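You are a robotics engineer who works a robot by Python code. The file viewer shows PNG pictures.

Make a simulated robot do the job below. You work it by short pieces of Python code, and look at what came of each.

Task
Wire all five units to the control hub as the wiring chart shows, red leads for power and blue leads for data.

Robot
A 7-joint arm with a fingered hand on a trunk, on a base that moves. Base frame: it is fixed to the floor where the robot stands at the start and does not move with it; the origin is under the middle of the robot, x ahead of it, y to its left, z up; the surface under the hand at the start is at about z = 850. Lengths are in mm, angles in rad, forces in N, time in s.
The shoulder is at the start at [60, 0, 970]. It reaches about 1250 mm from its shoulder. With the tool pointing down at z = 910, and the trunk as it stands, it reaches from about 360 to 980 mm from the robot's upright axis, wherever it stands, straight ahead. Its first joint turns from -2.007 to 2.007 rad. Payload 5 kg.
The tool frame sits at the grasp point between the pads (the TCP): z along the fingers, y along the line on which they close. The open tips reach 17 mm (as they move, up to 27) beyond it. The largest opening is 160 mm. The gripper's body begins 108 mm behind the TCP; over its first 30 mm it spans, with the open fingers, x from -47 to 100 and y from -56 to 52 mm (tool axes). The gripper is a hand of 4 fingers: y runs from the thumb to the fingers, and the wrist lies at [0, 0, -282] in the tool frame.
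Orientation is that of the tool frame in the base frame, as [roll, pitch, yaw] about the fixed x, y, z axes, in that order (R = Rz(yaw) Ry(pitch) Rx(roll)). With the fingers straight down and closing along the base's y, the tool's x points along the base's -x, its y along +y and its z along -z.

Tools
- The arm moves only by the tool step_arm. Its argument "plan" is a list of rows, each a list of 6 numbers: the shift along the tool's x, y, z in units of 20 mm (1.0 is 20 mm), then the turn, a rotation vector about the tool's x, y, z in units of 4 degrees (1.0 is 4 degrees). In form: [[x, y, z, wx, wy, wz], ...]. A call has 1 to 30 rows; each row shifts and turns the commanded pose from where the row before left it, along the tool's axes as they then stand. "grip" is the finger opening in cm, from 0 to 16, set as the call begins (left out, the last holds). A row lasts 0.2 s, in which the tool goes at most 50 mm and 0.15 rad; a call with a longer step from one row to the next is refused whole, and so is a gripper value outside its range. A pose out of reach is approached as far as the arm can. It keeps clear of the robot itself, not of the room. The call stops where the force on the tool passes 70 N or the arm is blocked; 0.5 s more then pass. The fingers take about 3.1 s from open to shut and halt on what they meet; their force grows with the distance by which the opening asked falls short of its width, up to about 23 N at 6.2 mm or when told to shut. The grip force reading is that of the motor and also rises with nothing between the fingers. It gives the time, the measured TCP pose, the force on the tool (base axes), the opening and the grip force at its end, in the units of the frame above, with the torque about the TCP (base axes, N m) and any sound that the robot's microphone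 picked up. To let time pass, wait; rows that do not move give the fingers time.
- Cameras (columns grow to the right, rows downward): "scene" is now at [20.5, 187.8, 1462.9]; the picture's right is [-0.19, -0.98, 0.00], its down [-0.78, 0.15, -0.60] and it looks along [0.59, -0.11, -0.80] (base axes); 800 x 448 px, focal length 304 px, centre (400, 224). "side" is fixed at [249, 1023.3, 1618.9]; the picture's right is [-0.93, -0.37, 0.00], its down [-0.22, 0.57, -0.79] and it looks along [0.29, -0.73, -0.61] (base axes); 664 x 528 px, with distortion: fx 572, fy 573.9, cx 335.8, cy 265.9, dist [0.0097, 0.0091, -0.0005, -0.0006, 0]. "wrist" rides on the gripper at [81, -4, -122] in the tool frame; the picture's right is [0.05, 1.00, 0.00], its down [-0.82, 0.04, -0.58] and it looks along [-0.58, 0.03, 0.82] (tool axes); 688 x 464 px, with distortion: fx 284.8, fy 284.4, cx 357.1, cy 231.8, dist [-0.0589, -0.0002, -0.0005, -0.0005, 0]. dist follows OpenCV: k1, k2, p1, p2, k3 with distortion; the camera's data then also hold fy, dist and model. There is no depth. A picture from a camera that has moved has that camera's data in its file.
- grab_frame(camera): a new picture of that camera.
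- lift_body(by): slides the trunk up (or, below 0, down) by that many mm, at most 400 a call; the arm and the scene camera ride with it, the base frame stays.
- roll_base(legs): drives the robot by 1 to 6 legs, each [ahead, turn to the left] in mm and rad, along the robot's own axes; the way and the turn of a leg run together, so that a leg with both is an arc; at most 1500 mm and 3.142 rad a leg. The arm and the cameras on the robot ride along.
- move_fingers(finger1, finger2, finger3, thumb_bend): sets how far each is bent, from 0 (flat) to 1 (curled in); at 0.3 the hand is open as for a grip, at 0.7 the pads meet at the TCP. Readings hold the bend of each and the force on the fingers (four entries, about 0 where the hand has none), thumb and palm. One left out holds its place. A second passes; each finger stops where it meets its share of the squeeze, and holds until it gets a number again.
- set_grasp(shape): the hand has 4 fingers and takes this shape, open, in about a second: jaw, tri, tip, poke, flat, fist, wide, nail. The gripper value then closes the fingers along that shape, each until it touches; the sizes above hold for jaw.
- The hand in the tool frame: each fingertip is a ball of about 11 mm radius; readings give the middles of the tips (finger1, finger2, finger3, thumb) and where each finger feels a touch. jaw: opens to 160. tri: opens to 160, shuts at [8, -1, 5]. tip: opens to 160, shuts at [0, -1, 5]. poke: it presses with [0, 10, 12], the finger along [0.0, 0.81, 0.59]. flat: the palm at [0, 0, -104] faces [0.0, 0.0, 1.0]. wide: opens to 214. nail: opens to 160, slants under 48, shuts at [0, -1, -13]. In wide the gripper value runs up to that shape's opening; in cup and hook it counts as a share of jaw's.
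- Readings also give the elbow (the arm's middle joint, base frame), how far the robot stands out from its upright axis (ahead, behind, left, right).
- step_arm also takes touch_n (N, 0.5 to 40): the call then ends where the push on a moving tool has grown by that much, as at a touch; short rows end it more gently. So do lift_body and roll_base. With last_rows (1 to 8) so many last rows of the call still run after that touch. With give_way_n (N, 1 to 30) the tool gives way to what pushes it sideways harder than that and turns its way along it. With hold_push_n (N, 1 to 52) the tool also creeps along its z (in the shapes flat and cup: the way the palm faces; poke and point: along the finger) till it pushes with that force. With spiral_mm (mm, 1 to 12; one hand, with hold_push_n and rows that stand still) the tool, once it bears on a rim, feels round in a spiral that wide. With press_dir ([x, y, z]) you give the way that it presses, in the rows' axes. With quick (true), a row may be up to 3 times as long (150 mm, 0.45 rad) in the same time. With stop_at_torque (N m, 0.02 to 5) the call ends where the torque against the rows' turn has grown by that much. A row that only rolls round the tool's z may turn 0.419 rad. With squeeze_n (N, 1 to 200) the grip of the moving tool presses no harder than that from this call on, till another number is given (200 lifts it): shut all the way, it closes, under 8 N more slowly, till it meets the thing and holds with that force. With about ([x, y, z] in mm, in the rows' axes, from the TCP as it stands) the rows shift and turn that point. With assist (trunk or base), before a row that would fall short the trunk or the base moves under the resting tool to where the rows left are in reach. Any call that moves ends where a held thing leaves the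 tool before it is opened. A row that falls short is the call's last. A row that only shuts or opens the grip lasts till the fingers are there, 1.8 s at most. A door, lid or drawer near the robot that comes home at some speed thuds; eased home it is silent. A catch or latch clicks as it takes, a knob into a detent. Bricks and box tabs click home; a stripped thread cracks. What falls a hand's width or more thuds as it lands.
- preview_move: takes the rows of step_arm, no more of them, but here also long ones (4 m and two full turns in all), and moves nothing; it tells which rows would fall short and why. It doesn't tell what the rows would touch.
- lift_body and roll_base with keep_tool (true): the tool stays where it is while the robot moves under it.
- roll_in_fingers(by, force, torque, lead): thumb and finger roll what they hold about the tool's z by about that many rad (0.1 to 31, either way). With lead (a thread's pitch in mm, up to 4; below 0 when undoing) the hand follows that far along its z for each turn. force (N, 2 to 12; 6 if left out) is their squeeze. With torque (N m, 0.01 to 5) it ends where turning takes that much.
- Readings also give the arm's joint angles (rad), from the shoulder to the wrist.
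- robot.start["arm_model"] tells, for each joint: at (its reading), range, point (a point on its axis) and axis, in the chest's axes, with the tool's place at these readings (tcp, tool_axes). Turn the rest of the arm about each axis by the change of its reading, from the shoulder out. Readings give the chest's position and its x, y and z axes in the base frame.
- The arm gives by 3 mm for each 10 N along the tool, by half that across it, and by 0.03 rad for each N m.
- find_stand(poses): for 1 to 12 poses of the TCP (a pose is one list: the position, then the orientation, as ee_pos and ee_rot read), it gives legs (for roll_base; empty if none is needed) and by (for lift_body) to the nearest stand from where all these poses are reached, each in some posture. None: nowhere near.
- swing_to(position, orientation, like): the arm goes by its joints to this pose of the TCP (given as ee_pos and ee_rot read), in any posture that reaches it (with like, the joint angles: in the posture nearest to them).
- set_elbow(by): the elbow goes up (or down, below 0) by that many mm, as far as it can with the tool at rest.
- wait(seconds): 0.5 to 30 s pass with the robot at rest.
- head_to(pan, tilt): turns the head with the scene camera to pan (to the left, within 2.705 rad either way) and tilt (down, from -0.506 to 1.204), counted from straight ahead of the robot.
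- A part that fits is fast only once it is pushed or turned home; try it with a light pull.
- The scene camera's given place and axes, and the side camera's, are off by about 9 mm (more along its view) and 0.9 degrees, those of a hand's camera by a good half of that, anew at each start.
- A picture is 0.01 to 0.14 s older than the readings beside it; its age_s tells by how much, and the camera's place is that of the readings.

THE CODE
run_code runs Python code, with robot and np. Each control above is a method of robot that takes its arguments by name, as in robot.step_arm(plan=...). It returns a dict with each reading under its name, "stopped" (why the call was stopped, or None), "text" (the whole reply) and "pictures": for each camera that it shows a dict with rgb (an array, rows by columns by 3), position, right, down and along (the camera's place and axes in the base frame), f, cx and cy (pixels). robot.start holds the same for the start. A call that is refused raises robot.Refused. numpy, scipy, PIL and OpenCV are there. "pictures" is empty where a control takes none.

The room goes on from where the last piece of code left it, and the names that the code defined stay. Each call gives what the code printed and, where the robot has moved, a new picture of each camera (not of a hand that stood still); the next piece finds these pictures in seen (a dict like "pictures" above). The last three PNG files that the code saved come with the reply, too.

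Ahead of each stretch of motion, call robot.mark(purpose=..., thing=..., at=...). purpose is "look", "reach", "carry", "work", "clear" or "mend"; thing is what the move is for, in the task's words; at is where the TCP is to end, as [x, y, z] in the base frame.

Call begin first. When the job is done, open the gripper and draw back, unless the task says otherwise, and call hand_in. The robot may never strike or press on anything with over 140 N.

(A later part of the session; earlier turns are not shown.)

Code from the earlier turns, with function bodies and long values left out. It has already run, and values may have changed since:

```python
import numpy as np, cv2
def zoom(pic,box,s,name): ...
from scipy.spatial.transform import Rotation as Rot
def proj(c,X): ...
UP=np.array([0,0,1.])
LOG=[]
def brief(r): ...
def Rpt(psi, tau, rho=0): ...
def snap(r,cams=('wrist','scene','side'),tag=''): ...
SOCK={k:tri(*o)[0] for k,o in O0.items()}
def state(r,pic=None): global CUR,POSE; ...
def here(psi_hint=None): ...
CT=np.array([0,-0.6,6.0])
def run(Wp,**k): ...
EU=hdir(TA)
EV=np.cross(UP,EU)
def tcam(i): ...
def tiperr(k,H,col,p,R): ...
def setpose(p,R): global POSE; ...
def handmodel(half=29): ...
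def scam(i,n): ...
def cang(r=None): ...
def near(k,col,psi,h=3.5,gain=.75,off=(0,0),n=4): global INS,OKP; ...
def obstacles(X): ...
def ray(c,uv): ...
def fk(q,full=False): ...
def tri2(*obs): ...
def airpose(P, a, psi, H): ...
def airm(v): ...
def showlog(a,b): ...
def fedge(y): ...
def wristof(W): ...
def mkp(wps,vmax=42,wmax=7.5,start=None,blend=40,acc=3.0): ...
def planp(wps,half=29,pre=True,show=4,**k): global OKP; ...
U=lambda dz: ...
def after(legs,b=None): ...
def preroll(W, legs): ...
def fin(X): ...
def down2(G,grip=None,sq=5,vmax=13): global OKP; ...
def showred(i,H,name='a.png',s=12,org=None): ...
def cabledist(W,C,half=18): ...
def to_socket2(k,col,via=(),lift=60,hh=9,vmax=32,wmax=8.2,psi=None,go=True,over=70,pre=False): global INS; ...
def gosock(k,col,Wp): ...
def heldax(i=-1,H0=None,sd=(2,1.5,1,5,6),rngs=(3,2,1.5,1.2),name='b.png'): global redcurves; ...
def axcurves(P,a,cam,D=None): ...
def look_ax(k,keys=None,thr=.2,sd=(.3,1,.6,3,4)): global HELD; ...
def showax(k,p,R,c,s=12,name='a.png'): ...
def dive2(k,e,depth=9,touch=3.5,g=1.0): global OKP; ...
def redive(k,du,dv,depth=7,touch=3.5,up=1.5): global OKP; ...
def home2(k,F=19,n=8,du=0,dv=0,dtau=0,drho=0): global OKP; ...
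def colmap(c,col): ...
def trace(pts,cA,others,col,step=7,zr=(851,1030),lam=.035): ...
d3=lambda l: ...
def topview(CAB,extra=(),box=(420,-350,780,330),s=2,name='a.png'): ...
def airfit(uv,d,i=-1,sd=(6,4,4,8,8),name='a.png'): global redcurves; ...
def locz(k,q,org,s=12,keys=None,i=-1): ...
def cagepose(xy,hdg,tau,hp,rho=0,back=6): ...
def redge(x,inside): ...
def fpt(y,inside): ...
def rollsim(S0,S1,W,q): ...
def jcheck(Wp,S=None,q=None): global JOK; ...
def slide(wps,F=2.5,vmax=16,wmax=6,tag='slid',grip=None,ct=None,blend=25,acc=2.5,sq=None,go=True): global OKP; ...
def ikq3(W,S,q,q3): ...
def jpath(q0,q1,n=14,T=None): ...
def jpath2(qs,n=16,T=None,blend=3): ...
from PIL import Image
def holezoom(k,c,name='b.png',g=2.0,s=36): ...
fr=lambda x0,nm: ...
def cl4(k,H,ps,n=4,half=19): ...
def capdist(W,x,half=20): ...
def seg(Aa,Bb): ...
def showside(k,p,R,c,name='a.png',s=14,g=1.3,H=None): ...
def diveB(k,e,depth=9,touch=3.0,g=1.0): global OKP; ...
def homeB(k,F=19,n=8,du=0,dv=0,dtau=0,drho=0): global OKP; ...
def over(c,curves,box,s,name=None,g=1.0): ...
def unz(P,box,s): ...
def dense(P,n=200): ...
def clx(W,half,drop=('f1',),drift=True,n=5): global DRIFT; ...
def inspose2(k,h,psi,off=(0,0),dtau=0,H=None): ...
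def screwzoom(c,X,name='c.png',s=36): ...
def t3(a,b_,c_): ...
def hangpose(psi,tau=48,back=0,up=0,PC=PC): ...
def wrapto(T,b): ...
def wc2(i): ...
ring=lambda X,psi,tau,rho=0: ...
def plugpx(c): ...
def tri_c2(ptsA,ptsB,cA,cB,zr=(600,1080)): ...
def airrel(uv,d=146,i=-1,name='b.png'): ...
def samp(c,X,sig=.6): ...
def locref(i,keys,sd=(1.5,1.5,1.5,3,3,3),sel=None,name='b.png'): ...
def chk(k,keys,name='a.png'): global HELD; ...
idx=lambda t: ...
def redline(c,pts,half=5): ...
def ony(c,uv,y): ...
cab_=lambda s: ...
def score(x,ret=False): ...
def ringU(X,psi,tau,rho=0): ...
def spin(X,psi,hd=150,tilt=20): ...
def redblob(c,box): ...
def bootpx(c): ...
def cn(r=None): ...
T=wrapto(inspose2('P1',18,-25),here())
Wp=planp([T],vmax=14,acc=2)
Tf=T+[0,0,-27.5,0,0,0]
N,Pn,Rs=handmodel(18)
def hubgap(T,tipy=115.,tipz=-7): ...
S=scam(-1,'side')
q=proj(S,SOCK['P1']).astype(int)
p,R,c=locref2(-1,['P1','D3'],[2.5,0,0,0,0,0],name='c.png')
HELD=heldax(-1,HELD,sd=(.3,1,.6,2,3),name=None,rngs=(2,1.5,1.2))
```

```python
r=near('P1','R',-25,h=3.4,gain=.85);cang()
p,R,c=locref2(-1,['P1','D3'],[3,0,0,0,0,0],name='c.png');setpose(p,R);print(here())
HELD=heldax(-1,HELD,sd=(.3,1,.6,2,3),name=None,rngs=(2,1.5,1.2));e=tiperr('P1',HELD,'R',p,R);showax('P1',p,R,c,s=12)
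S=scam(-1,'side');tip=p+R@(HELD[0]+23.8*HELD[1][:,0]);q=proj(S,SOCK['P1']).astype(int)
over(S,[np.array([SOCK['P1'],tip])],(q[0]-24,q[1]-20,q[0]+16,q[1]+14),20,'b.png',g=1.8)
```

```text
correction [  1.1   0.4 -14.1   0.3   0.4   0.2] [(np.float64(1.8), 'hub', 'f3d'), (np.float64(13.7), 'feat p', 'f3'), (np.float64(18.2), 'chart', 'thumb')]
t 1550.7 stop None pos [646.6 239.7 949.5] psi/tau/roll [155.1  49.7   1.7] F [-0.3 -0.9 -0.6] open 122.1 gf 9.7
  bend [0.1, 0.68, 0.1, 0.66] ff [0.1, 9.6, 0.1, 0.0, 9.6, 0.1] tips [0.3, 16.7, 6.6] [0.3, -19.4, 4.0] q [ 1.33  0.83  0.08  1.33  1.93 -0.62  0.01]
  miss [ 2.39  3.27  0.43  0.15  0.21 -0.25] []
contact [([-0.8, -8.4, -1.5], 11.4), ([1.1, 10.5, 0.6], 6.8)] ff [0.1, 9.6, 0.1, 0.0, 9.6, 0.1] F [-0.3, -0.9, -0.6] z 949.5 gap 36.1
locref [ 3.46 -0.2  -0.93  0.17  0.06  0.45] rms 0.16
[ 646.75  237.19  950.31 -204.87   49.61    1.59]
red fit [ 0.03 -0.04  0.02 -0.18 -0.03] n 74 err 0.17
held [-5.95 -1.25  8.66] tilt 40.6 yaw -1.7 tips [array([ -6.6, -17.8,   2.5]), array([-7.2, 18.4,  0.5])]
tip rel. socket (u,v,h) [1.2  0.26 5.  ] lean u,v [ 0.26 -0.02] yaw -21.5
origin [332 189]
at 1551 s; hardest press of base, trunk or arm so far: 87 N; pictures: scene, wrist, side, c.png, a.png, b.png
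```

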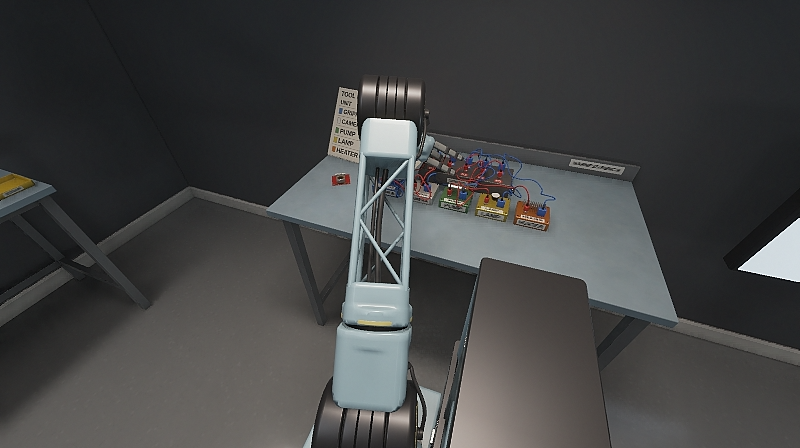

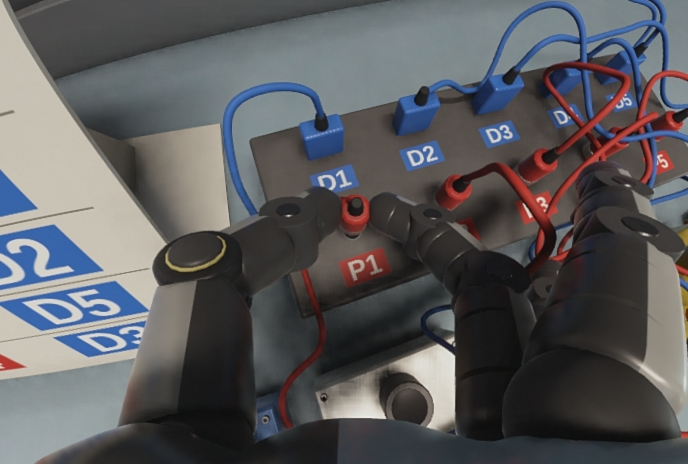

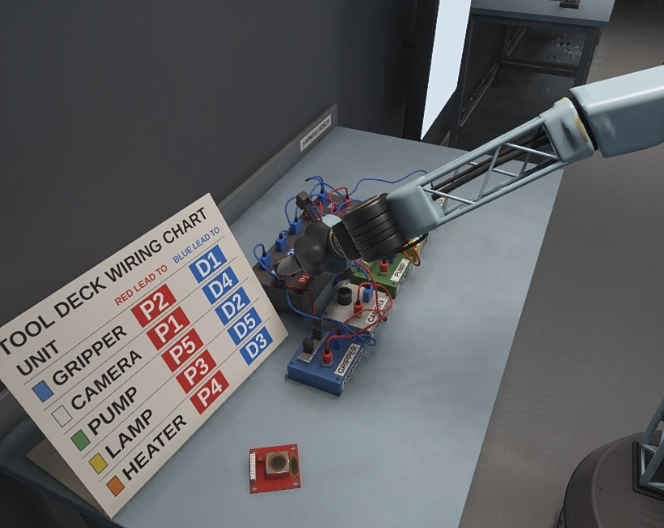

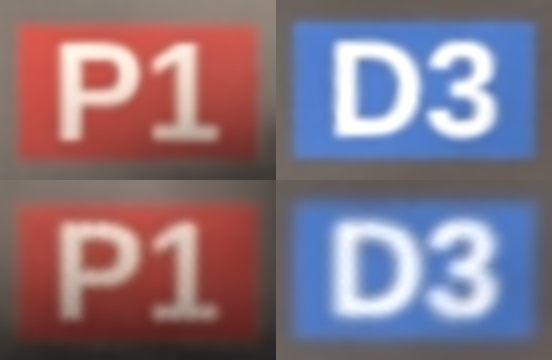

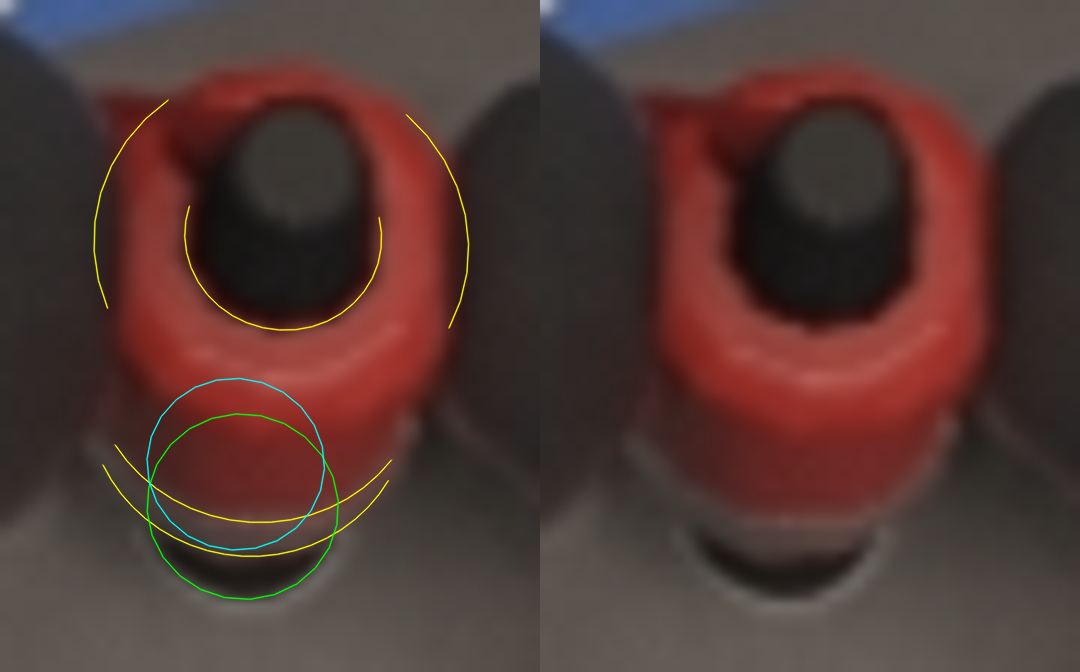

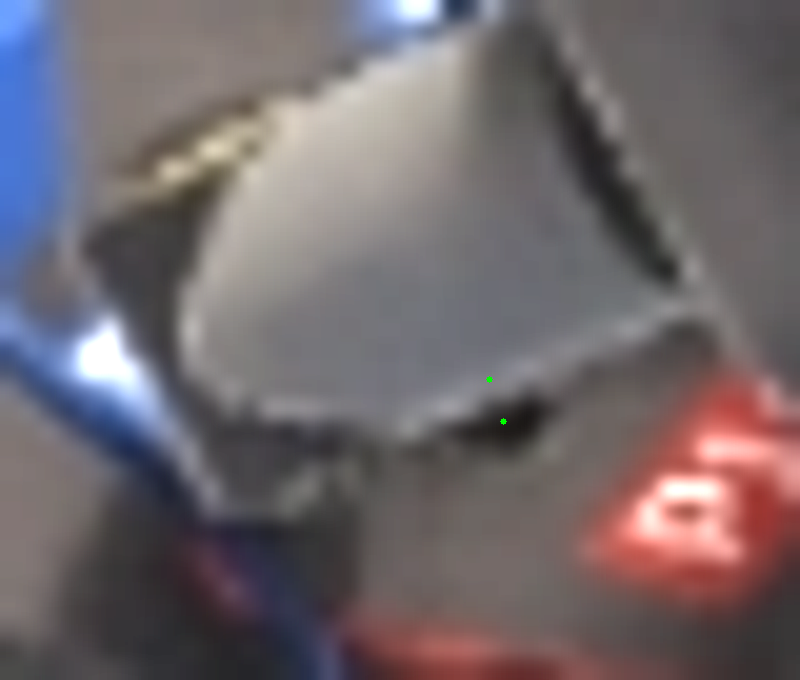

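```python
r=diveB('P1',e,depth=8,touch=3.5,g=.8)
p,R,c=locref2(-1,['P1','D3'],[3,0,0,0,0,0],name=None);setpose(p,R);print(here())
HELD=heldax(-1,HELD,sd=(.3,1,.6,2,3),name=None,rngs=(2,1.5,1.2));e=tiperr('P1',HELD,'R',p,R);showax('P1',p,R,c,s=12)
```

```text
t 1553.1 stop stopped in row 7: the force on the tool changed by as much as was asked; the commanded pose now lies on the row's line, as far along as the tool got pos [644.4 238.7 943.8] psi/tau/roll [155.1  49.7   1.7] F [0.3 0.7 0.3] open 121.9 gf 9.0
  bend [0.1, 0.68, 0.1, 0.67] ff [0.1, 9.2, 0.0, 0.1, 9.8, 0.1] tips [0.3, 16.7, 6.6] [0.1, -18.3, 4.1] q [ 1.33  0.83  0.07  1.34  1.92 -0.62  0.03]
  miss [ 0.52  2.52  5.36 -0.01  0.06  0.03] []
contact [([-0.5, -8.2, -1.6], 11.6), ([1.0, 9.0, 0.4], 6.8)] ff [0.1, 9.2, 0.0, 0.1, 9.8, 0.1] F [0.3, 0.7, 0.3] z 943.8 gap 35.0
moved [-2.1 -1.1 -5.7] -> h -0.7
locref [ 3.53 -0.15 -1.26 -1.03 -0.44 -0.46] rms 0.17
[ 644.69  236.58  944.92 -204.85   49.61    1.6 ]
red fit [ 0.04  0.14 -0.02  0.94  1.31] n 70 err 0.19
held [-6.04 -1.49  8.52] tilt 39.3 yaw -2.6 tips [array([ -6.9, -17.9,   2.5]), array([-6.8, 17.1,  0.5])]
tip rel. socket (u,v,h) [-1.25  0.37 -0.37] lean u,v [-0.62  1.31] yaw -21.6
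origin [332 189]
at 1553 s; hardest press of base, trunk or arm so far: 87 N; pictures: scene, wrist, side, a.png
```

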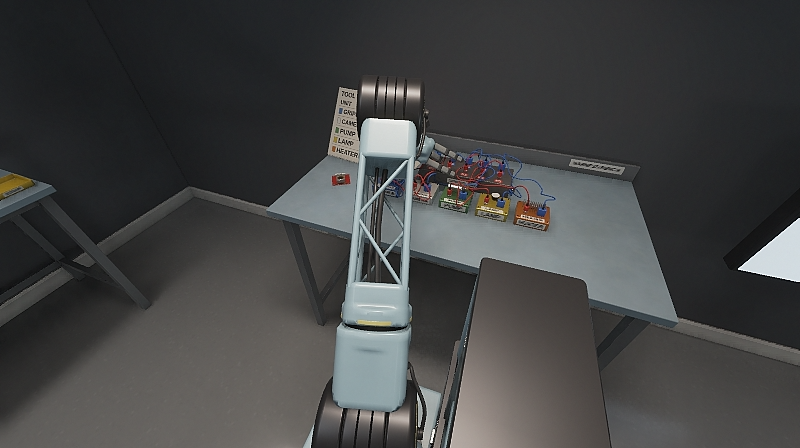

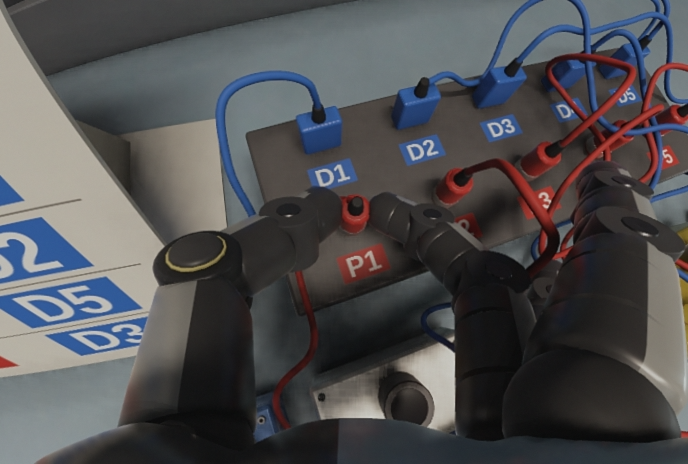

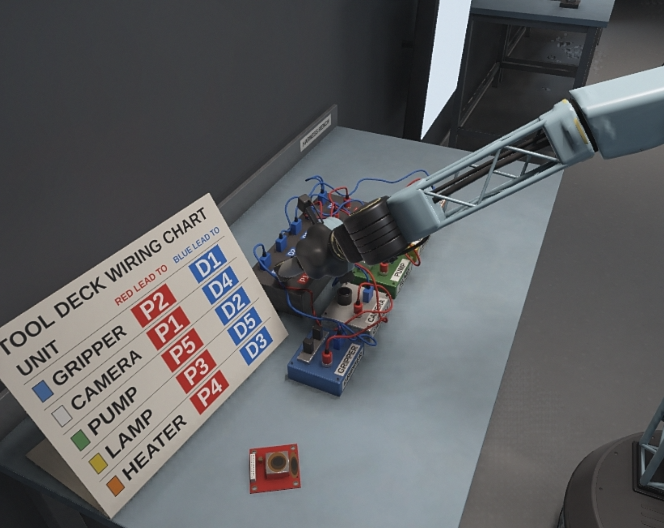

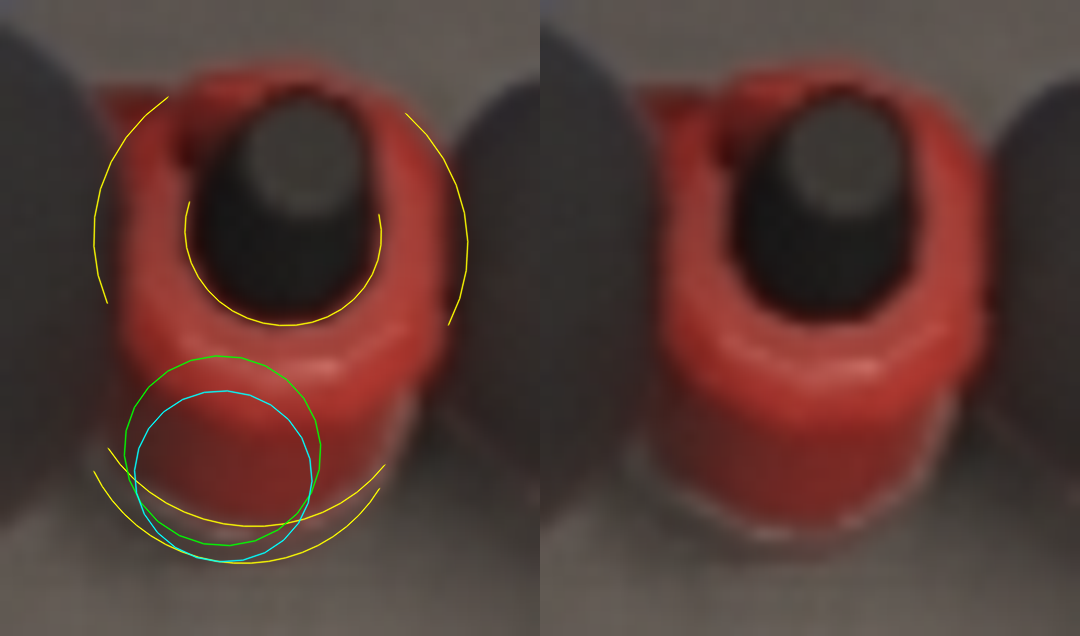

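```python
r=homeB('P1',F=7,n=8,du=.9,dv=-.2,dtau=.6,drho=0)
p,R,c=locref2(-1,['P1','D3'],[3,0,0,0,0,0],name=None);setpose(p,R);print(here())
HELD=heldax(-1,HELD,sd=(.3,1,.6,2,3),name=None,rngs=(2,1.5,1.2));e=tiperr('P1',HELD,'R',p,R);showax('P1',p,R,c,s=12)
```

```text
None [0.2, 0.9, 5.5] sank 2.9 []
contact [([-0.7, -8.6, -1.9], 13.2), ([0.4, 9.2, 0.2], 2.8)] ff [0.0, 9.7, 0.1, 0.1, 10.1, 0.0] F [0.2, 0.9, 5.5] z 940.9 gap 35.0
locref [ 3.7   0.35 -0.49 -1.19 -1.52  0.76] rms 0.17
[ 645.08  236.65  942.39 -204.9    50.2     1.65]
red fit [-0.   -0.34  0.41 -1.7  -1.56] n 76 err 0.20
held [-5.74 -0.97  9.02] tilt 40.9 yaw -0.9 tips [array([ -6.4, -17.6,   2.1]), array([-7.4, 17.4,  0.1])]
tip rel. socket (u,v,h) [ 0.13 -1.29 -2.94] lean u,v [ 0.73 -1.11] yaw -21.6
origin [332 189]
at 1555 s; hardest press of base, trunk or arm so far: 87 N; pictures: scene, wrist, side, a.png
```

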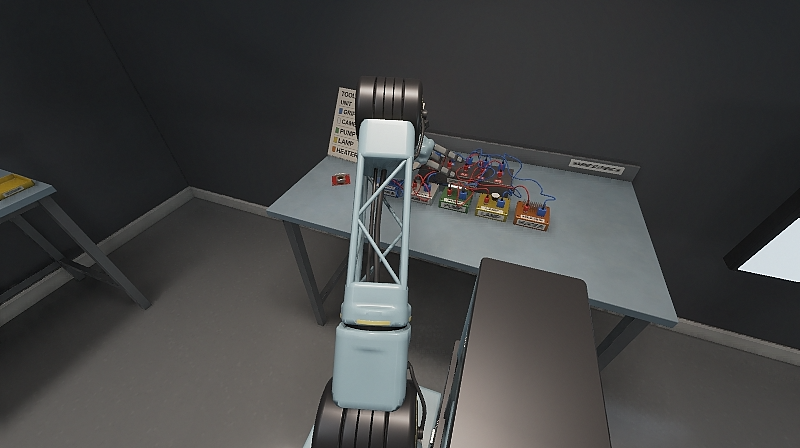

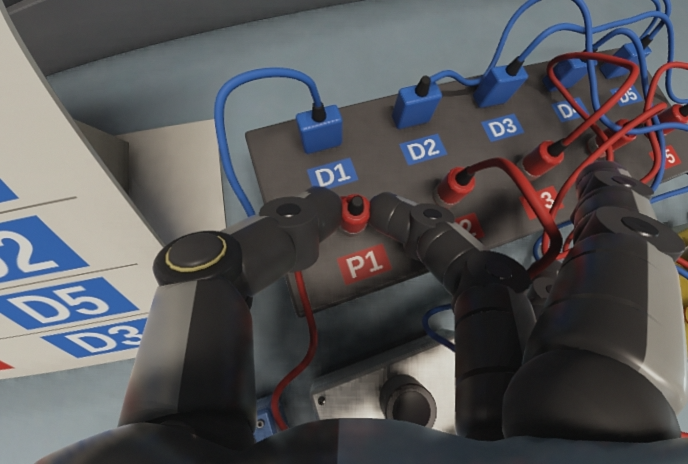

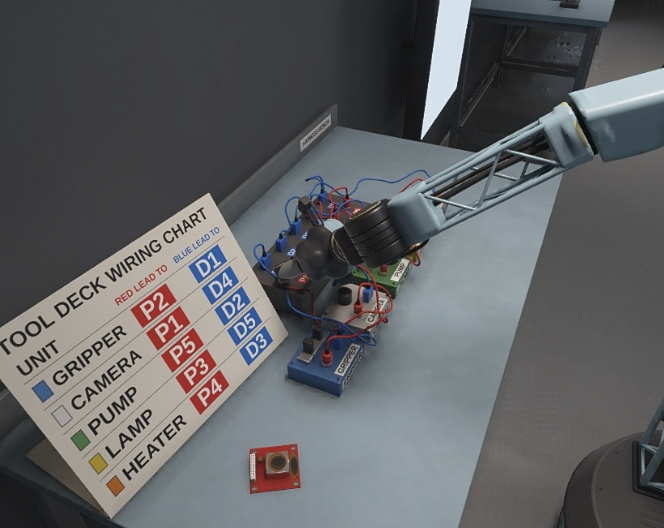

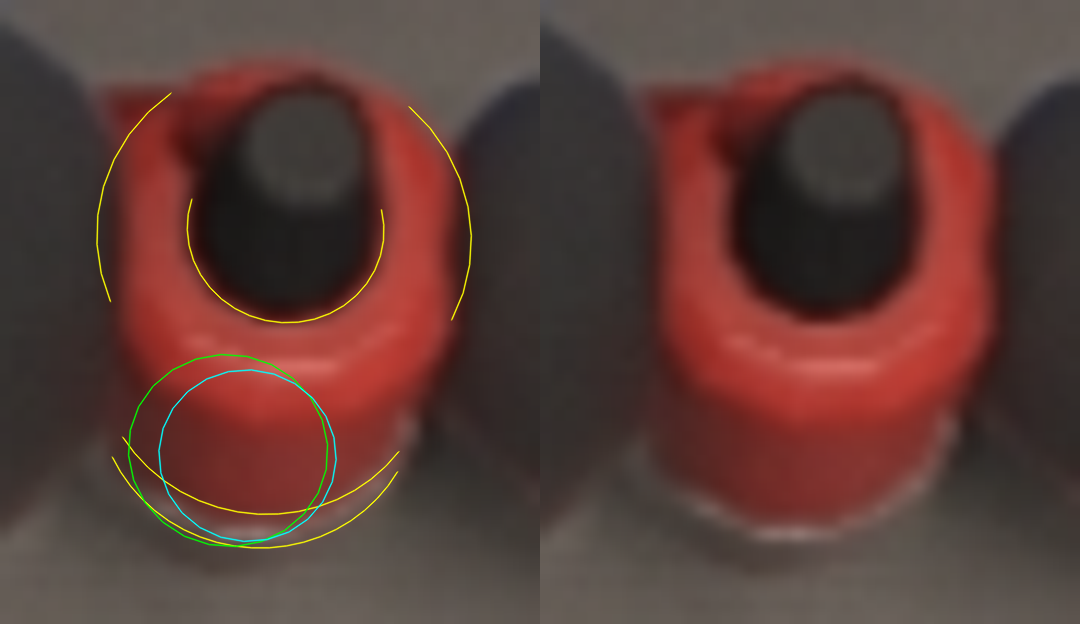

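```python
for i,l in enumerate(LOG):
    if any(t in l['tag'] for t in('P2','P1')) and i>len(LOG)-120:
        r_=l['r'];print(i,l['tag'],r_['ee_pos'],r_['force'],r_['finger forces'][1])
ims=[]
for i in (-3,-2,-1):
    a=LOG[i]['wrist']['rgb'][188:244,332:378].astype(float)
    a=np.clip((a/255)**.6*330-20,0,255).astype(np.uint8)
    ims.append(np.array(Image.fromarray(a).resize((46*10,56*10),Image.BICUBIC)))
Image.fromarray(np.hstack(ims)).save('a.png')
```

```text
404 above P2 [590.6, 181.9, 1083.0] [-0.9, 0.6, 1.8] 0.1
431 above P2 [624.9, 181.3, 1024.4] [-0.3, 0.1, 0.2] 20.4
432 hover P2 [641.1, 174.0, 964.0] [0.1, 0.1, -0.6] 20.4
433 near P2 [640.6, 172.8, 950.8] [0.3, -0.8, -0.3] 20.4
434 in P2 [641.0, 172.4, 946.7] [-0.2, 1.6, -0.4] 20.2
435 home P2 [640.3, 173.5, 944.4] [0.3, 1.7, 7.1] 21.3
436 home P2 [640.6, 173.3, 937.7] [0.3, 0.8, 13.7] 22.4
437 home P2 [640.7, 173.5, 937.2] [1.0, 0.5, 20.6] 24.1
438 clear P2 [603.4, 195.0, 973.7] [0.7, 0.4, 1.1] 0.0
455 above P1 [554.5, 261.4, 1081.7] [0.5, 0.1, 1.0] 0.0
478 above P1 b [643.5, 236.8, 1017.2] [0.6, 0.2, 0.5] 9.6
480 above P1 [643.5, 236.8, 1017.2] [0.6, 0.2, 0.5] 9.6
481 above P1 [644.3, 238.7, 961.5] [-0.7, 0.5, 0.8] 9.5
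482 near P1 [646.6, 239.7, 949.5] [-0.3, -0.9, -0.6] 9.6
483 in P1 [644.4, 238.7, 943.8] [0.3, 0.7, 0.3] 9.2
484 home P1 [645.3, 238.8, 940.9] [0.2, 0.9, 5.5] 9.7
at 1555 s; hardest press of base, trunk or arm so far: 87 N; pictures: a.png
```

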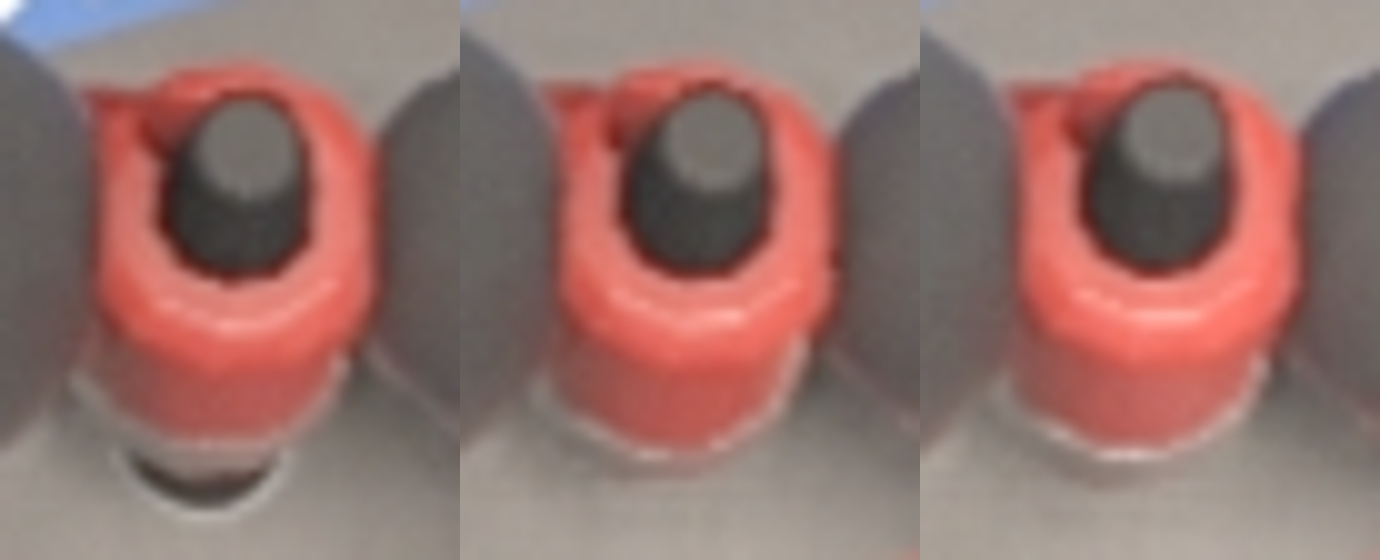

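```python
def rotH(H,dt,dy=0):
    Rr=H[1]@Rot.from_rotvec(np.radians([0,dt,dy])).as_matrix();o=H[1].T@(CT-H[0]);return CT-Rr@o,Rr
for dt in (2.5,4,-3):
    H0=rotH(HELD,dt);a=H0[1][:,0];print('start tilt',np.degrees(np.arctan2(a[2],abs(a[0]))))
    H=heldax(-1,H0,sd=(1,1,.6,2,3),name=None,rngs=(1.5,1.2,1));tiperr('P1',H,'R',p,R)
    if dt==2.5: H1=H
HELD=H1;showax('P1',p,R,c,s=12)
```

```text
start tilt 38.38958022286126
red fit [ 0.22 -0.02  0.09 -0.2  -2.49] n 68 err 0.16
held [-5.86 -0.93  9.23] tilt 40.9 yaw -0.7 tips [array([ -6.6, -17.5,   2. ]), array([-7.7, 17.5,  0. ])]
tip rel. socket (u,v,h) [ 0.16 -1.44 -3.17] lean u,v [ 0.65 -1.28] yaw -21.6
start tilt 36.889399073590035
red fit [ 0.29  0.2  -0.2   1.29 -1.9 ] n 60 err 0.11
held [-6.19 -1.32  8.82] tilt 38.8 yaw -2.2 tips [array([ -7.1, -17.8,   2.3]), array([-7.2, 17.3,  0.3])]
tip rel. socket (u,v,h) [-0.77  0.01 -3.17] lean u,v [-0.75  0.87] yaw -21.6
start tilt 43.89024775937143
red fit [0.1  0.12 0.47 0.78 0.33] n 58 err 0.11
held [-5.33 -1.18  9.68] tilt 43.6 yaw -1.7 tips [array([ -6.7, -17.7,   1.6]), array([-7.3, 17.3, -0.3])]
tip rel. socket (u,v,h) [ 2.07 -1.49 -3.02] lean u,v [ 3.5  -1.36] yaw -21.5
origin [332 189]
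at 1555 s; hardest press of base, trunk or arm so far: 87 N; pictures: a.png
```

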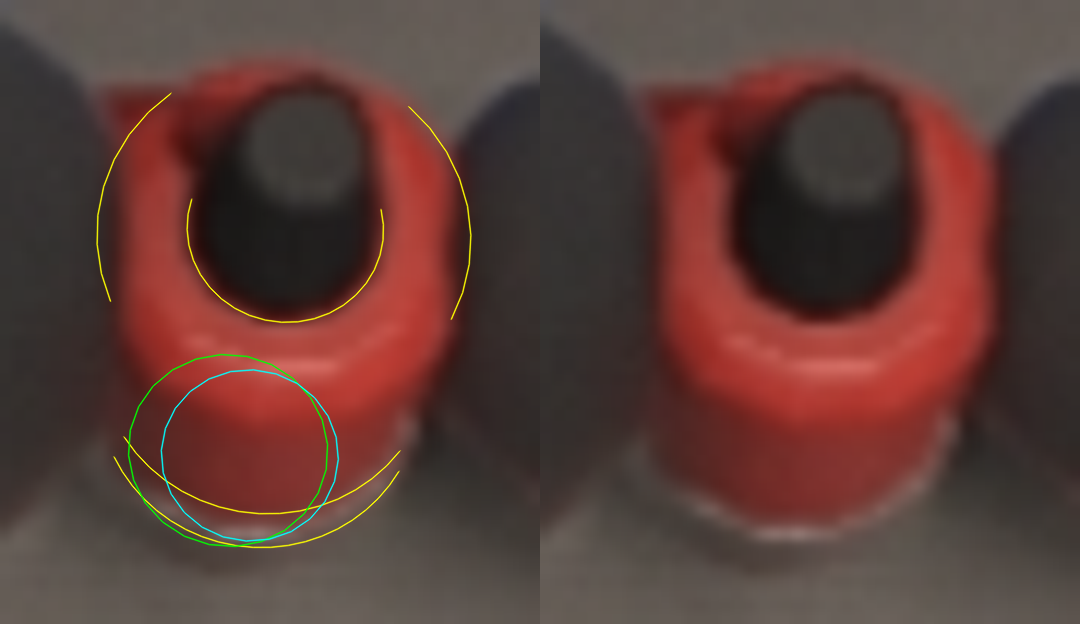

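```python
from scipy.ndimage import map_coordinates,gaussian_filter
def radial(i,c0,rr,angs,ch=0,sig=.5,sign=1):
    im=gaussian_filter(LOG[i]['wrist']['rgb'][...,ch].astype(float),sig);out=[]
    r_=np.arange(rr[0],rr[1],.05)
    for a in np.radians(angs):
        v=map_coordinates(im,[c0[1]+r_*np.sin(a),c0[0]+r_*np.cos(a)],order=3);g=np.gradient(v)*sign;j=g.argmax();out.append([c0[0]+r_[j]*np.cos(a),c0[1]+r_[j]*np.sin(a)])
    return np.array(out)
def circ(P):
    A=np.c_[2*P,np.ones(len(P))];s=np.linalg.lstsq(A,(P**2).sum(1),rcond=None)[0];r_=np.sqrt(s[2]+s[0]**2+s[1]**2);return s[:2],r_,np.std(np.linalg.norm(P-s[:2],axis=1))
for i in (480,481,482,483,484):
    P=radial(i,(355.3,208),(5,10),np.arange(-15,190,6));c_,r_,s_=circ(P)
    Pb=radial(i,(355.3,209),(11.5,16.5),np.arange(50,131,8),sign=-1)
    print(i,c_.round(2),round(r_,3),round(s_,2),'lower rim y',Pb[:,1].mean().round(2))
```

```text
480 [355.08 208.06] 8.069 0.17 lower rim y 222.33
481 [355.06 208.08] 8.05 0.19 lower rim y 222.95
482 [355.07 208.03] 8.069 0.18 lower rim y 222.7
483 [355.18 207.64] 8.088 0.12 lower rim y 222.8
484 [355.28 207.21] 8.159 0.08 lower rim y 222.47
at 1555 s; hardest press of base, trunk or arm so far: 87 N; pictures: none, as the robot has not moved
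```

```python
ims=[]
for i in (433,434,435,436,437):
    a=LOG[i]['wrist']['rgb'][188:244,332:378].astype(float)
    a=np.clip((a/255)**.6*330-20,0,255).astype(np.uint8)
    ims.append(np.array(Image.fromarray(a).resize((46*6,56*6),Image.BICUBIC)))
Image.fromarray(np.hstack(ims)).save('a.png')
for i in (433,434,435,436,437):
    P=radial(i,(355.3,208),(5,10),np.arange(-15,190,6));c_,r_,s_=circ(P)
    p2,R2,c2=locref2(i,['P2','D3'],[3,0,0,0,0,0],name=None)
    # top of plug from the boot's foot
    tc=tcam(i);o,v=ray(tc,c_);v=v/np.linalg.norm(v);X=o+v*137
    Xw=p2+R2@X-SOCK['P2'];print(i,c_.round(2),round(r_,3),round(s_,2),'top rel',np.round([Xw@EU,Xw@EV,Xw[2]],2))
for i in (482,483,484):
    P=radial(i,(355.3,208),(5,10),np.arange(-15,190,6));c_,r_,s_=circ(P)
    p2,R2,c2=locref2(i,['P1','D3'],[3,0,0,0,0,0],name=None)
    tc=tcam(i);o,v=ray(tc,c_);v=v/np.linalg.norm(v);X=o+v*137
    Xw=p2+R2@X-SOCK['P1'];print(i,c_.round(2),round(r_,3),round(s_,2),'top rel',np.round([Xw@EU,Xw@EV,Xw[2]],2))
print(np.linalg.norm(HELD[0]-12*HELD[1][:,0]-tcam(-1)['position']))
```

```text
locref [ 3.25 -0.1   0.54 -1.28  0.33  1.7 ] rms 0.13
433 [354.68 208.45] 8.098 0.12 top rel [-2.07  1.27 51.56]
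locref [ 2.08 -0.85 -0.24 -0.93  0.19  1.97] rms 0.12
434 [354.47 208.61] 7.94 0.15 top rel [-1.55  1.41 46.97]
locref [ 3.3  -0.86 -1.19 -1.38  0.33  0.45] rms 0.11
435 [354.87 208.64] 7.996 0.14 top rel [-2.18  1.37 43.98]
locref [ 3.04  0.27 -0.27 -0.8  -0.19  0.67] rms 0.12
436 [354.96 208.71] 7.969 0.12 top rel [-2.34  1.93 38.82]
locref [ 2.91 -0.18 -0.74 -0.55  0.79  0.1 ] rms 0.12
437 [355.16 208.7 ] 7.928 0.16 top rel [-2.26  1.98 38.27]
locref [ 3.46 -0.2  -0.93  0.17  0.06  0.45] rms 0.16
482 [355.07 208.03] 8.069 0.18 top rel [-0.98  1.45 50.06]
locref [ 3.53 -0.15 -1.26 -1.03 -0.44 -0.46] rms 0.17
483 [355.18 207.64] 8.088 0.12 top rel [-2.85  0.62 44.73]
locref [ 3.7   0.35 -0.49 -1.19 -1.52  0.76] rms 0.17
484 [355.28 207.21] 8.159 0.08 top rel [-2.4   0.66 42.28]
146.94552242021842
at 1555 s; hardest press of base, trunk or arm so far: 87 N; pictures: a.png
```

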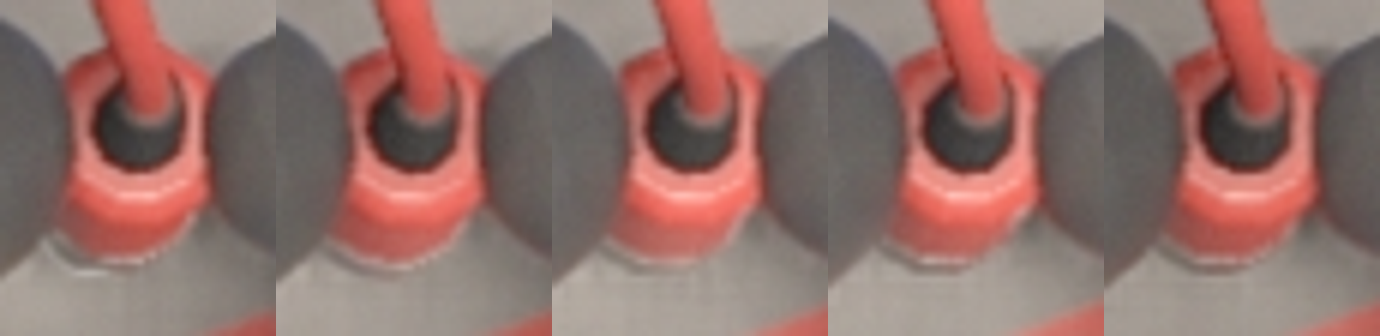

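```python
def ideal(i,k,h,keys,s=12,box=(334,190,378,244)):
    p2,R2,c2=locref2(i,keys,[3,0,0,0,0,0],name=None)
    cv=[proj(c2,X) for nm,X in axcurves(SOCK[k]+(h+23.8)*UP,-UP,c2['position'])]
    a=LOG[i]['wrist']['rgb'][box[1]:box[3],box[0]:box[2]].astype(float);a=np.clip((a/255)**.6*330-20,0,255).astype(np.uint8)
    im=np.array(Image.fromarray(a).resize((a.shape[1]*s,a.shape[0]*s),Image.BICUBIC)).copy()
    for X in cv:
        for q in X[::2]: cv2.circle(im,tuple(((q-box[:2]+.5)*s*16).astype(int)),20,(0,0,255),-1,cv2.LINE_AA,4)
    return im
Image.fromarray(np.hstack([ideal(437,'P2',-9.2,['P2','D3']),ideal(435,'P2',-2.5,['P2','D3']),ideal(484,'P1',-2,['P1','D3'])])).save('a.png')
```

```text
locref [ 2.91 -0.18 -0.74 -0.55  0.79  0.1 ] rms 0.12
locref [ 3.3  -0.86 -1.19 -1.38  0.33  0.45] rms 0.11
locref [ 3.7   0.35 -0.49 -1.19 -1.52  0.76] rms 0.17
at 1555 s; hardest press of base, trunk or arm so far: 87 N; pictures: a.png
```

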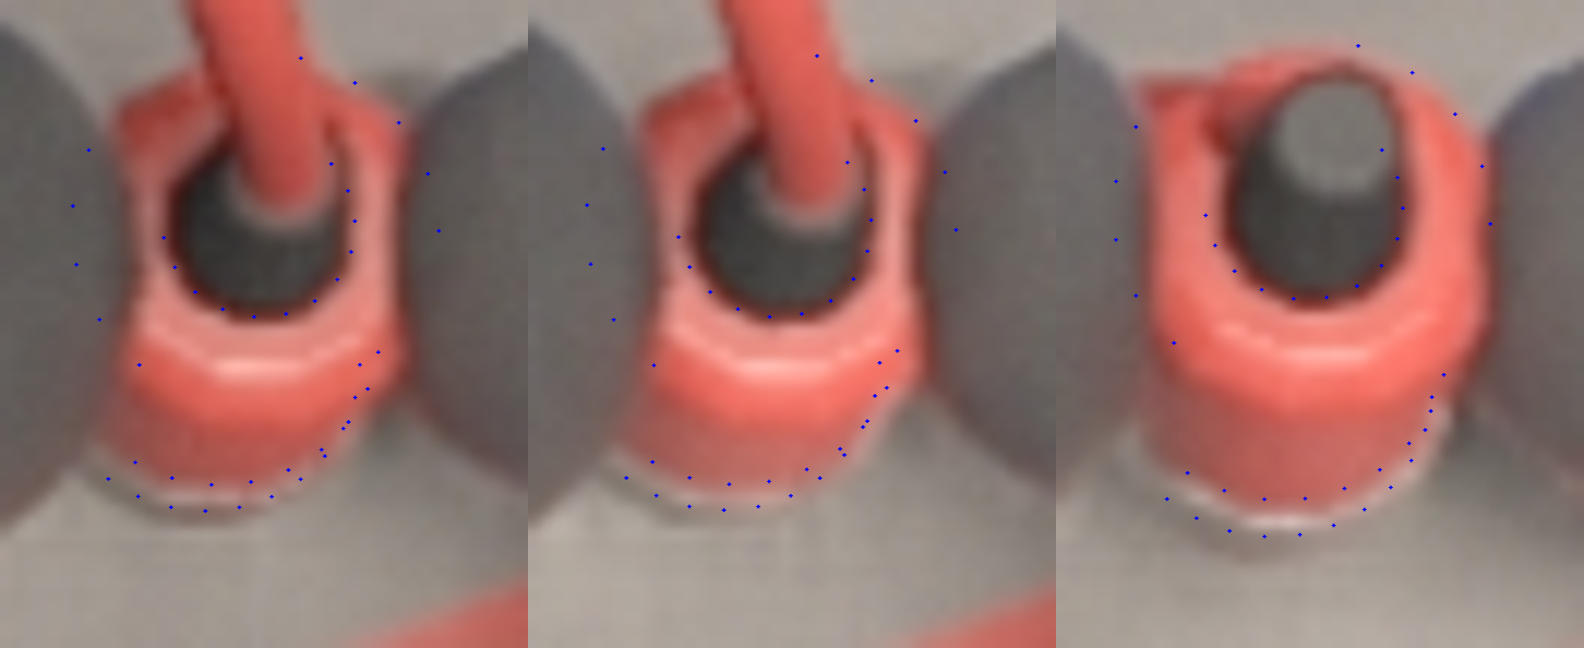

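```python
cn()
for i in range(478,485): 
    try: cn(LOG[i]['r'])
    except Exception as ex: print(ex);break
```

```text
normal [np.float64(-1.9), np.float64(0.4)] along [np.float64(-0.8), np.float64(-0.2)] touch [-0.4, 8.1, 4.7] [0.5, -9.1, 4.3] ff [0.0, 9.7, 0.1, 0.1, 10.1, 0.0]
normal [np.float64(-1.8), np.float64(1.2)] along [np.float64(-0.5), np.float64(1.1)] touch [-0.5, 7.9, 4.9] [0.3, -9.5, 5.6] ff [0.1, 9.6, 0.1, 0.1, 9.5, 0.1]
normal [np.float64(-1.8), np.float64(1.2)] along [np.float64(-0.5), np.float64(1.1)] touch [-0.5, 7.9, 4.9] [0.3, -9.5, 5.6] ff [0.1, 9.6, 0.1, 0.1, 9.5, 0.1]
normal [np.float64(-1.8), np.float64(1.2)] along [np.float64(-0.5), np.float64(1.1)] touch [-0.5, 7.9, 4.9] [0.3, -9.5, 5.6] ff [0.1, 9.6, 0.1, 0.1, 9.5, 0.1]
normal [np.float64(-3.1), np.float64(0.9)] along [np.float64(-0.4), np.float64(1.1)] touch [-1.5, 7.8, 4.0] [0.1, -9.2, 5.4] ff [0.0, 9.5, 0.1, 0.1, 9.4, 0.0]
normal [np.float64(-1.6), np.float64(1.2)] along [np.float64(-0.4), np.float64(-0.4)] touch [-0.5, 8.3, 5.1] [1.4, -8.9, 4.6] ff [0.1, 9.6, 0.1, 0.0, 9.6, 0.1]
normal [np.float64(-1.5), np.float64(1.0)] along [np.float64(-0.7), np.float64(-0.5)] touch [-0.2, 8.5, 5.0] [1.1, -9.3, 4.5] ff [0.1, 9.2, 0.0, 0.1, 9.8, 0.1]
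normal [np.float64(-1.9), np.float64(0.4)] along [np.float64(-0.8), np.float64(-0.2)] touch [-0.4, 8.1, 4.7] [0.5, -9.1, 4.3] ff [0.0, 9.7, 0.1, 0.1, 10.1, 0.0]
at 1555 s; hardest press of base, trunk or arm so far: 87 N; pictures: none, as the robot has not moved
```

```python
b=here();OKP=True
r=run(np.array([b]*6),pics=False,grip=0,squeeze_n=200,quiet=True);brief(r);cn()
r=state(robot.move_fingers(finger1=0,finger3=0));brief(r);cn();print(r['fingertips'])
snap(r,cams=('wrist',),tag='firm P1')
Image.fromarray(np.hstack([ideal(484,'P1',-2,['P1','D3']),ideal(-1,'P1',-2,['P1','D3'])])).save('a.png')
```

```text
t 1556.3 stop None pos [645.5 238.8 940.6] psi/tau/roll [155.2  50.2   1.7] F [0.3  0.7  6.24] open 12.8 gf 22.5
  bend [0.21, 0.68, 0.22, 0.67] ff [0.0, 20.3, 0.0, 0.0, 21.0, 0.0] tips [-0.1, 14.7, 5.8] [0.3, -17.3, 3.0] q [ 1.32  0.83  0.06  1.34  1.9  -0.61  0.05]
normal [np.float64(-0.4), np.float64(1.4)] along [np.float64(-0.3), np.float64(0.6)] touch [-0.1, 7.5, 5.3] [0.8, -9.9, 4.5] ff [0.0, 20.3, 0.0, 0.0, 21.0, 0.0]
t 1557.2 stop None pos [645.5 238.8 940.6] psi/tau/roll [155.2  50.2   1.7] F [0.14 0.59 5.86] open 128.6 gf 20.7
  bend [0.03, 0.68, 0.01, 0.67] ff [0.0, 20.3, 0.0, 0.1, 21.0, 0.0] tips [-0.1, 14.7, 5.8] [0.3, -17.3, 3.0] q [ 1.32  0.83  0.06  1.34  1.9  -0.61  0.05]
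normal [np.float64(-0.8), np.float64(0.5)] along [np.float64(-0.7), np.float64(1.2)] touch [-0.1, 8.7, 4.7] [-0.3, -8.7, 4.2] ff [0.0, 20.3, 0.0, 0.1, 21.0, 0.0]
[[30.3, 121.7, -12.5], [-0.1, 14.7, 5.8], [-30.2, 123.8, -14.2], [0.3, -17.3, 3.0]]
locref [ 3.7   0.35 -0.49 -1.19 -1.52  0.76] rms 0.17
locref [ 3.45  0.14 -0.53 -2.52 -0.2   0.29] rms 0.18
at 1557 s; hardest press of base, trunk or arm so far: 87 N; pictures: scene, wrist, side, a.png
```

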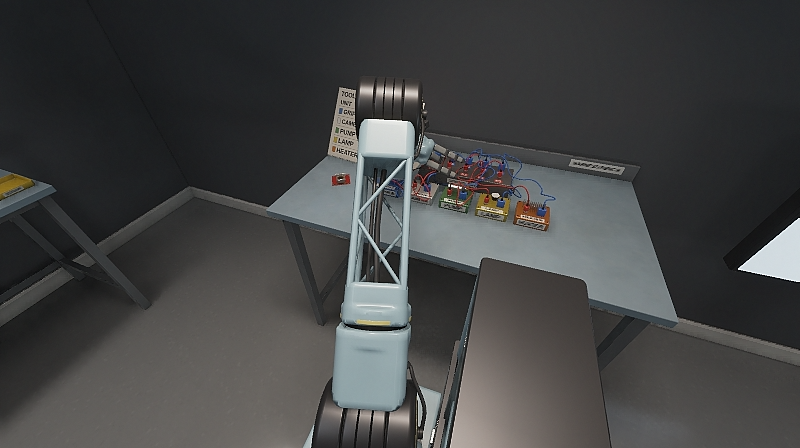

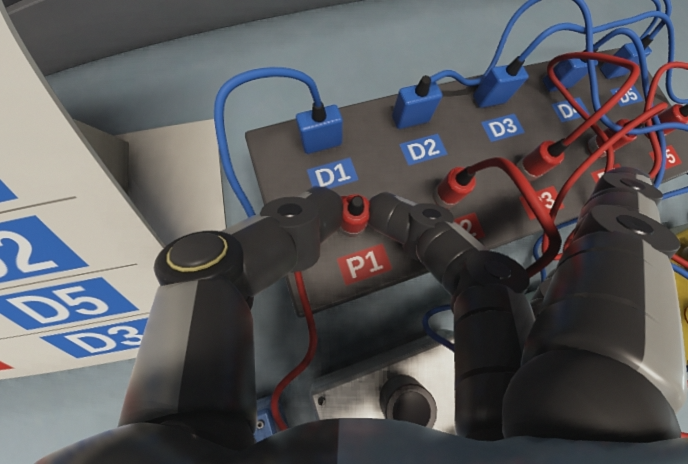

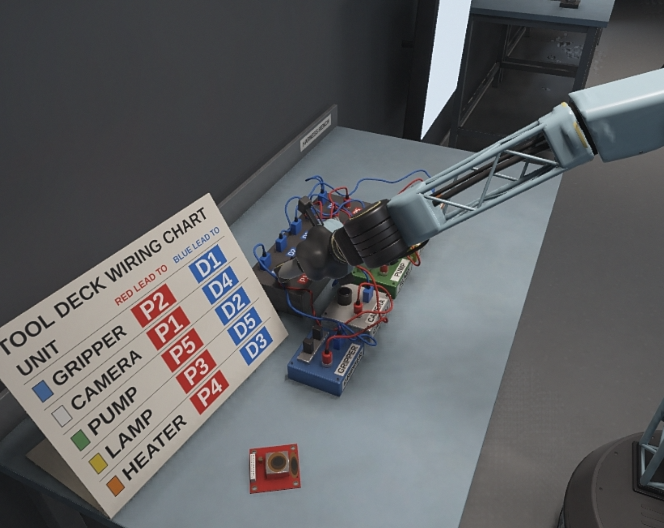

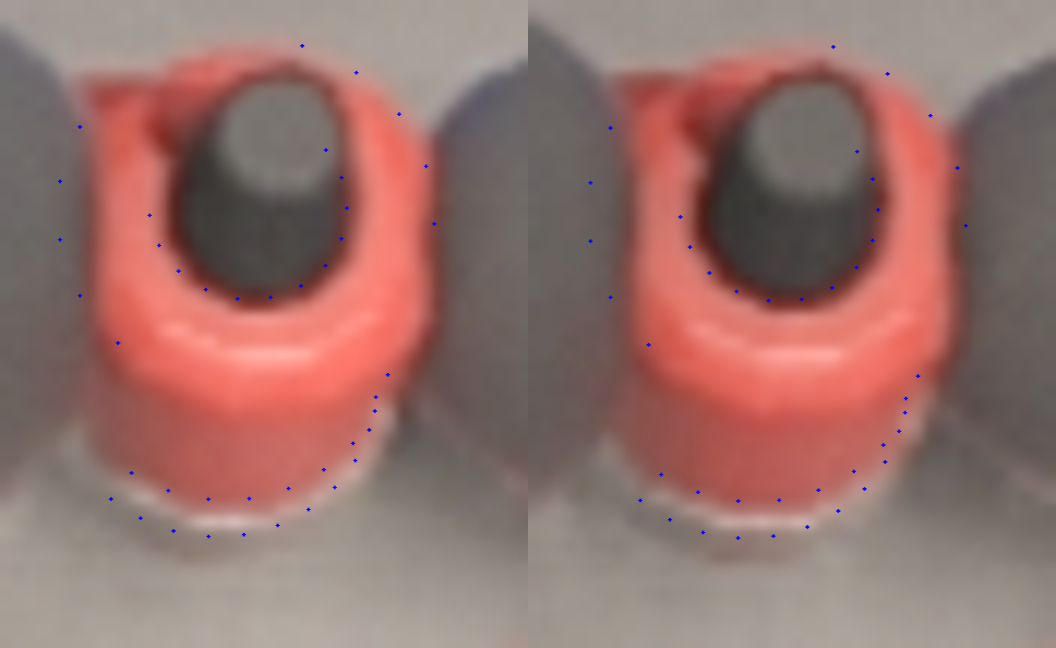

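```python
r=homeB('P1',F=15,n=8,dv=.3);cn()
P=radial(len(LOG)-1,(355.3,208),(5,10),np.arange(-15,190,6));print(circ(P))
Image.fromarray(np.hstack([ideal(-2,'P1',-2,['P1','D3']),ideal(-1,'P1',-8,['P1','D3'])])).save('a.png')
```

```text
None [0.1, 0.7, 13.4] sank 4.4 []
contact [([-0.3, -6.3, -2.0], 17.8), ([0.0, 8.2, 1.0], 7.0)] ff [0.0, 21.8, 0.1, 0.0, 22.8, 0.0] F [0.1, 0.7, 13.4] z 936.2 gap 32.0
normal [np.float64(-1.7), np.float64(0.7)] along [np.float64(-1.1), np.float64(0.7)] touch [-0.4, 8.4, 3.8] [0.3, -9.1, 4.0] ff [0.0, 21.8, 0.1, 0.0, 22.8, 0.0]
(array([355.39, 207.19]), np.float64(8.292910196648988), np.float64(0.0875350480661897))
locref [ 3.45  0.14 -0.53 -2.52 -0.2   0.29] rms 0.18
locref [ 3.35  0.27 -0.33 -2.38 -0.51  1.46] rms 0.20
at 1559 s; hardest press of base, trunk or arm so far: 87 N; pictures: scene, wrist, side, a.png
```

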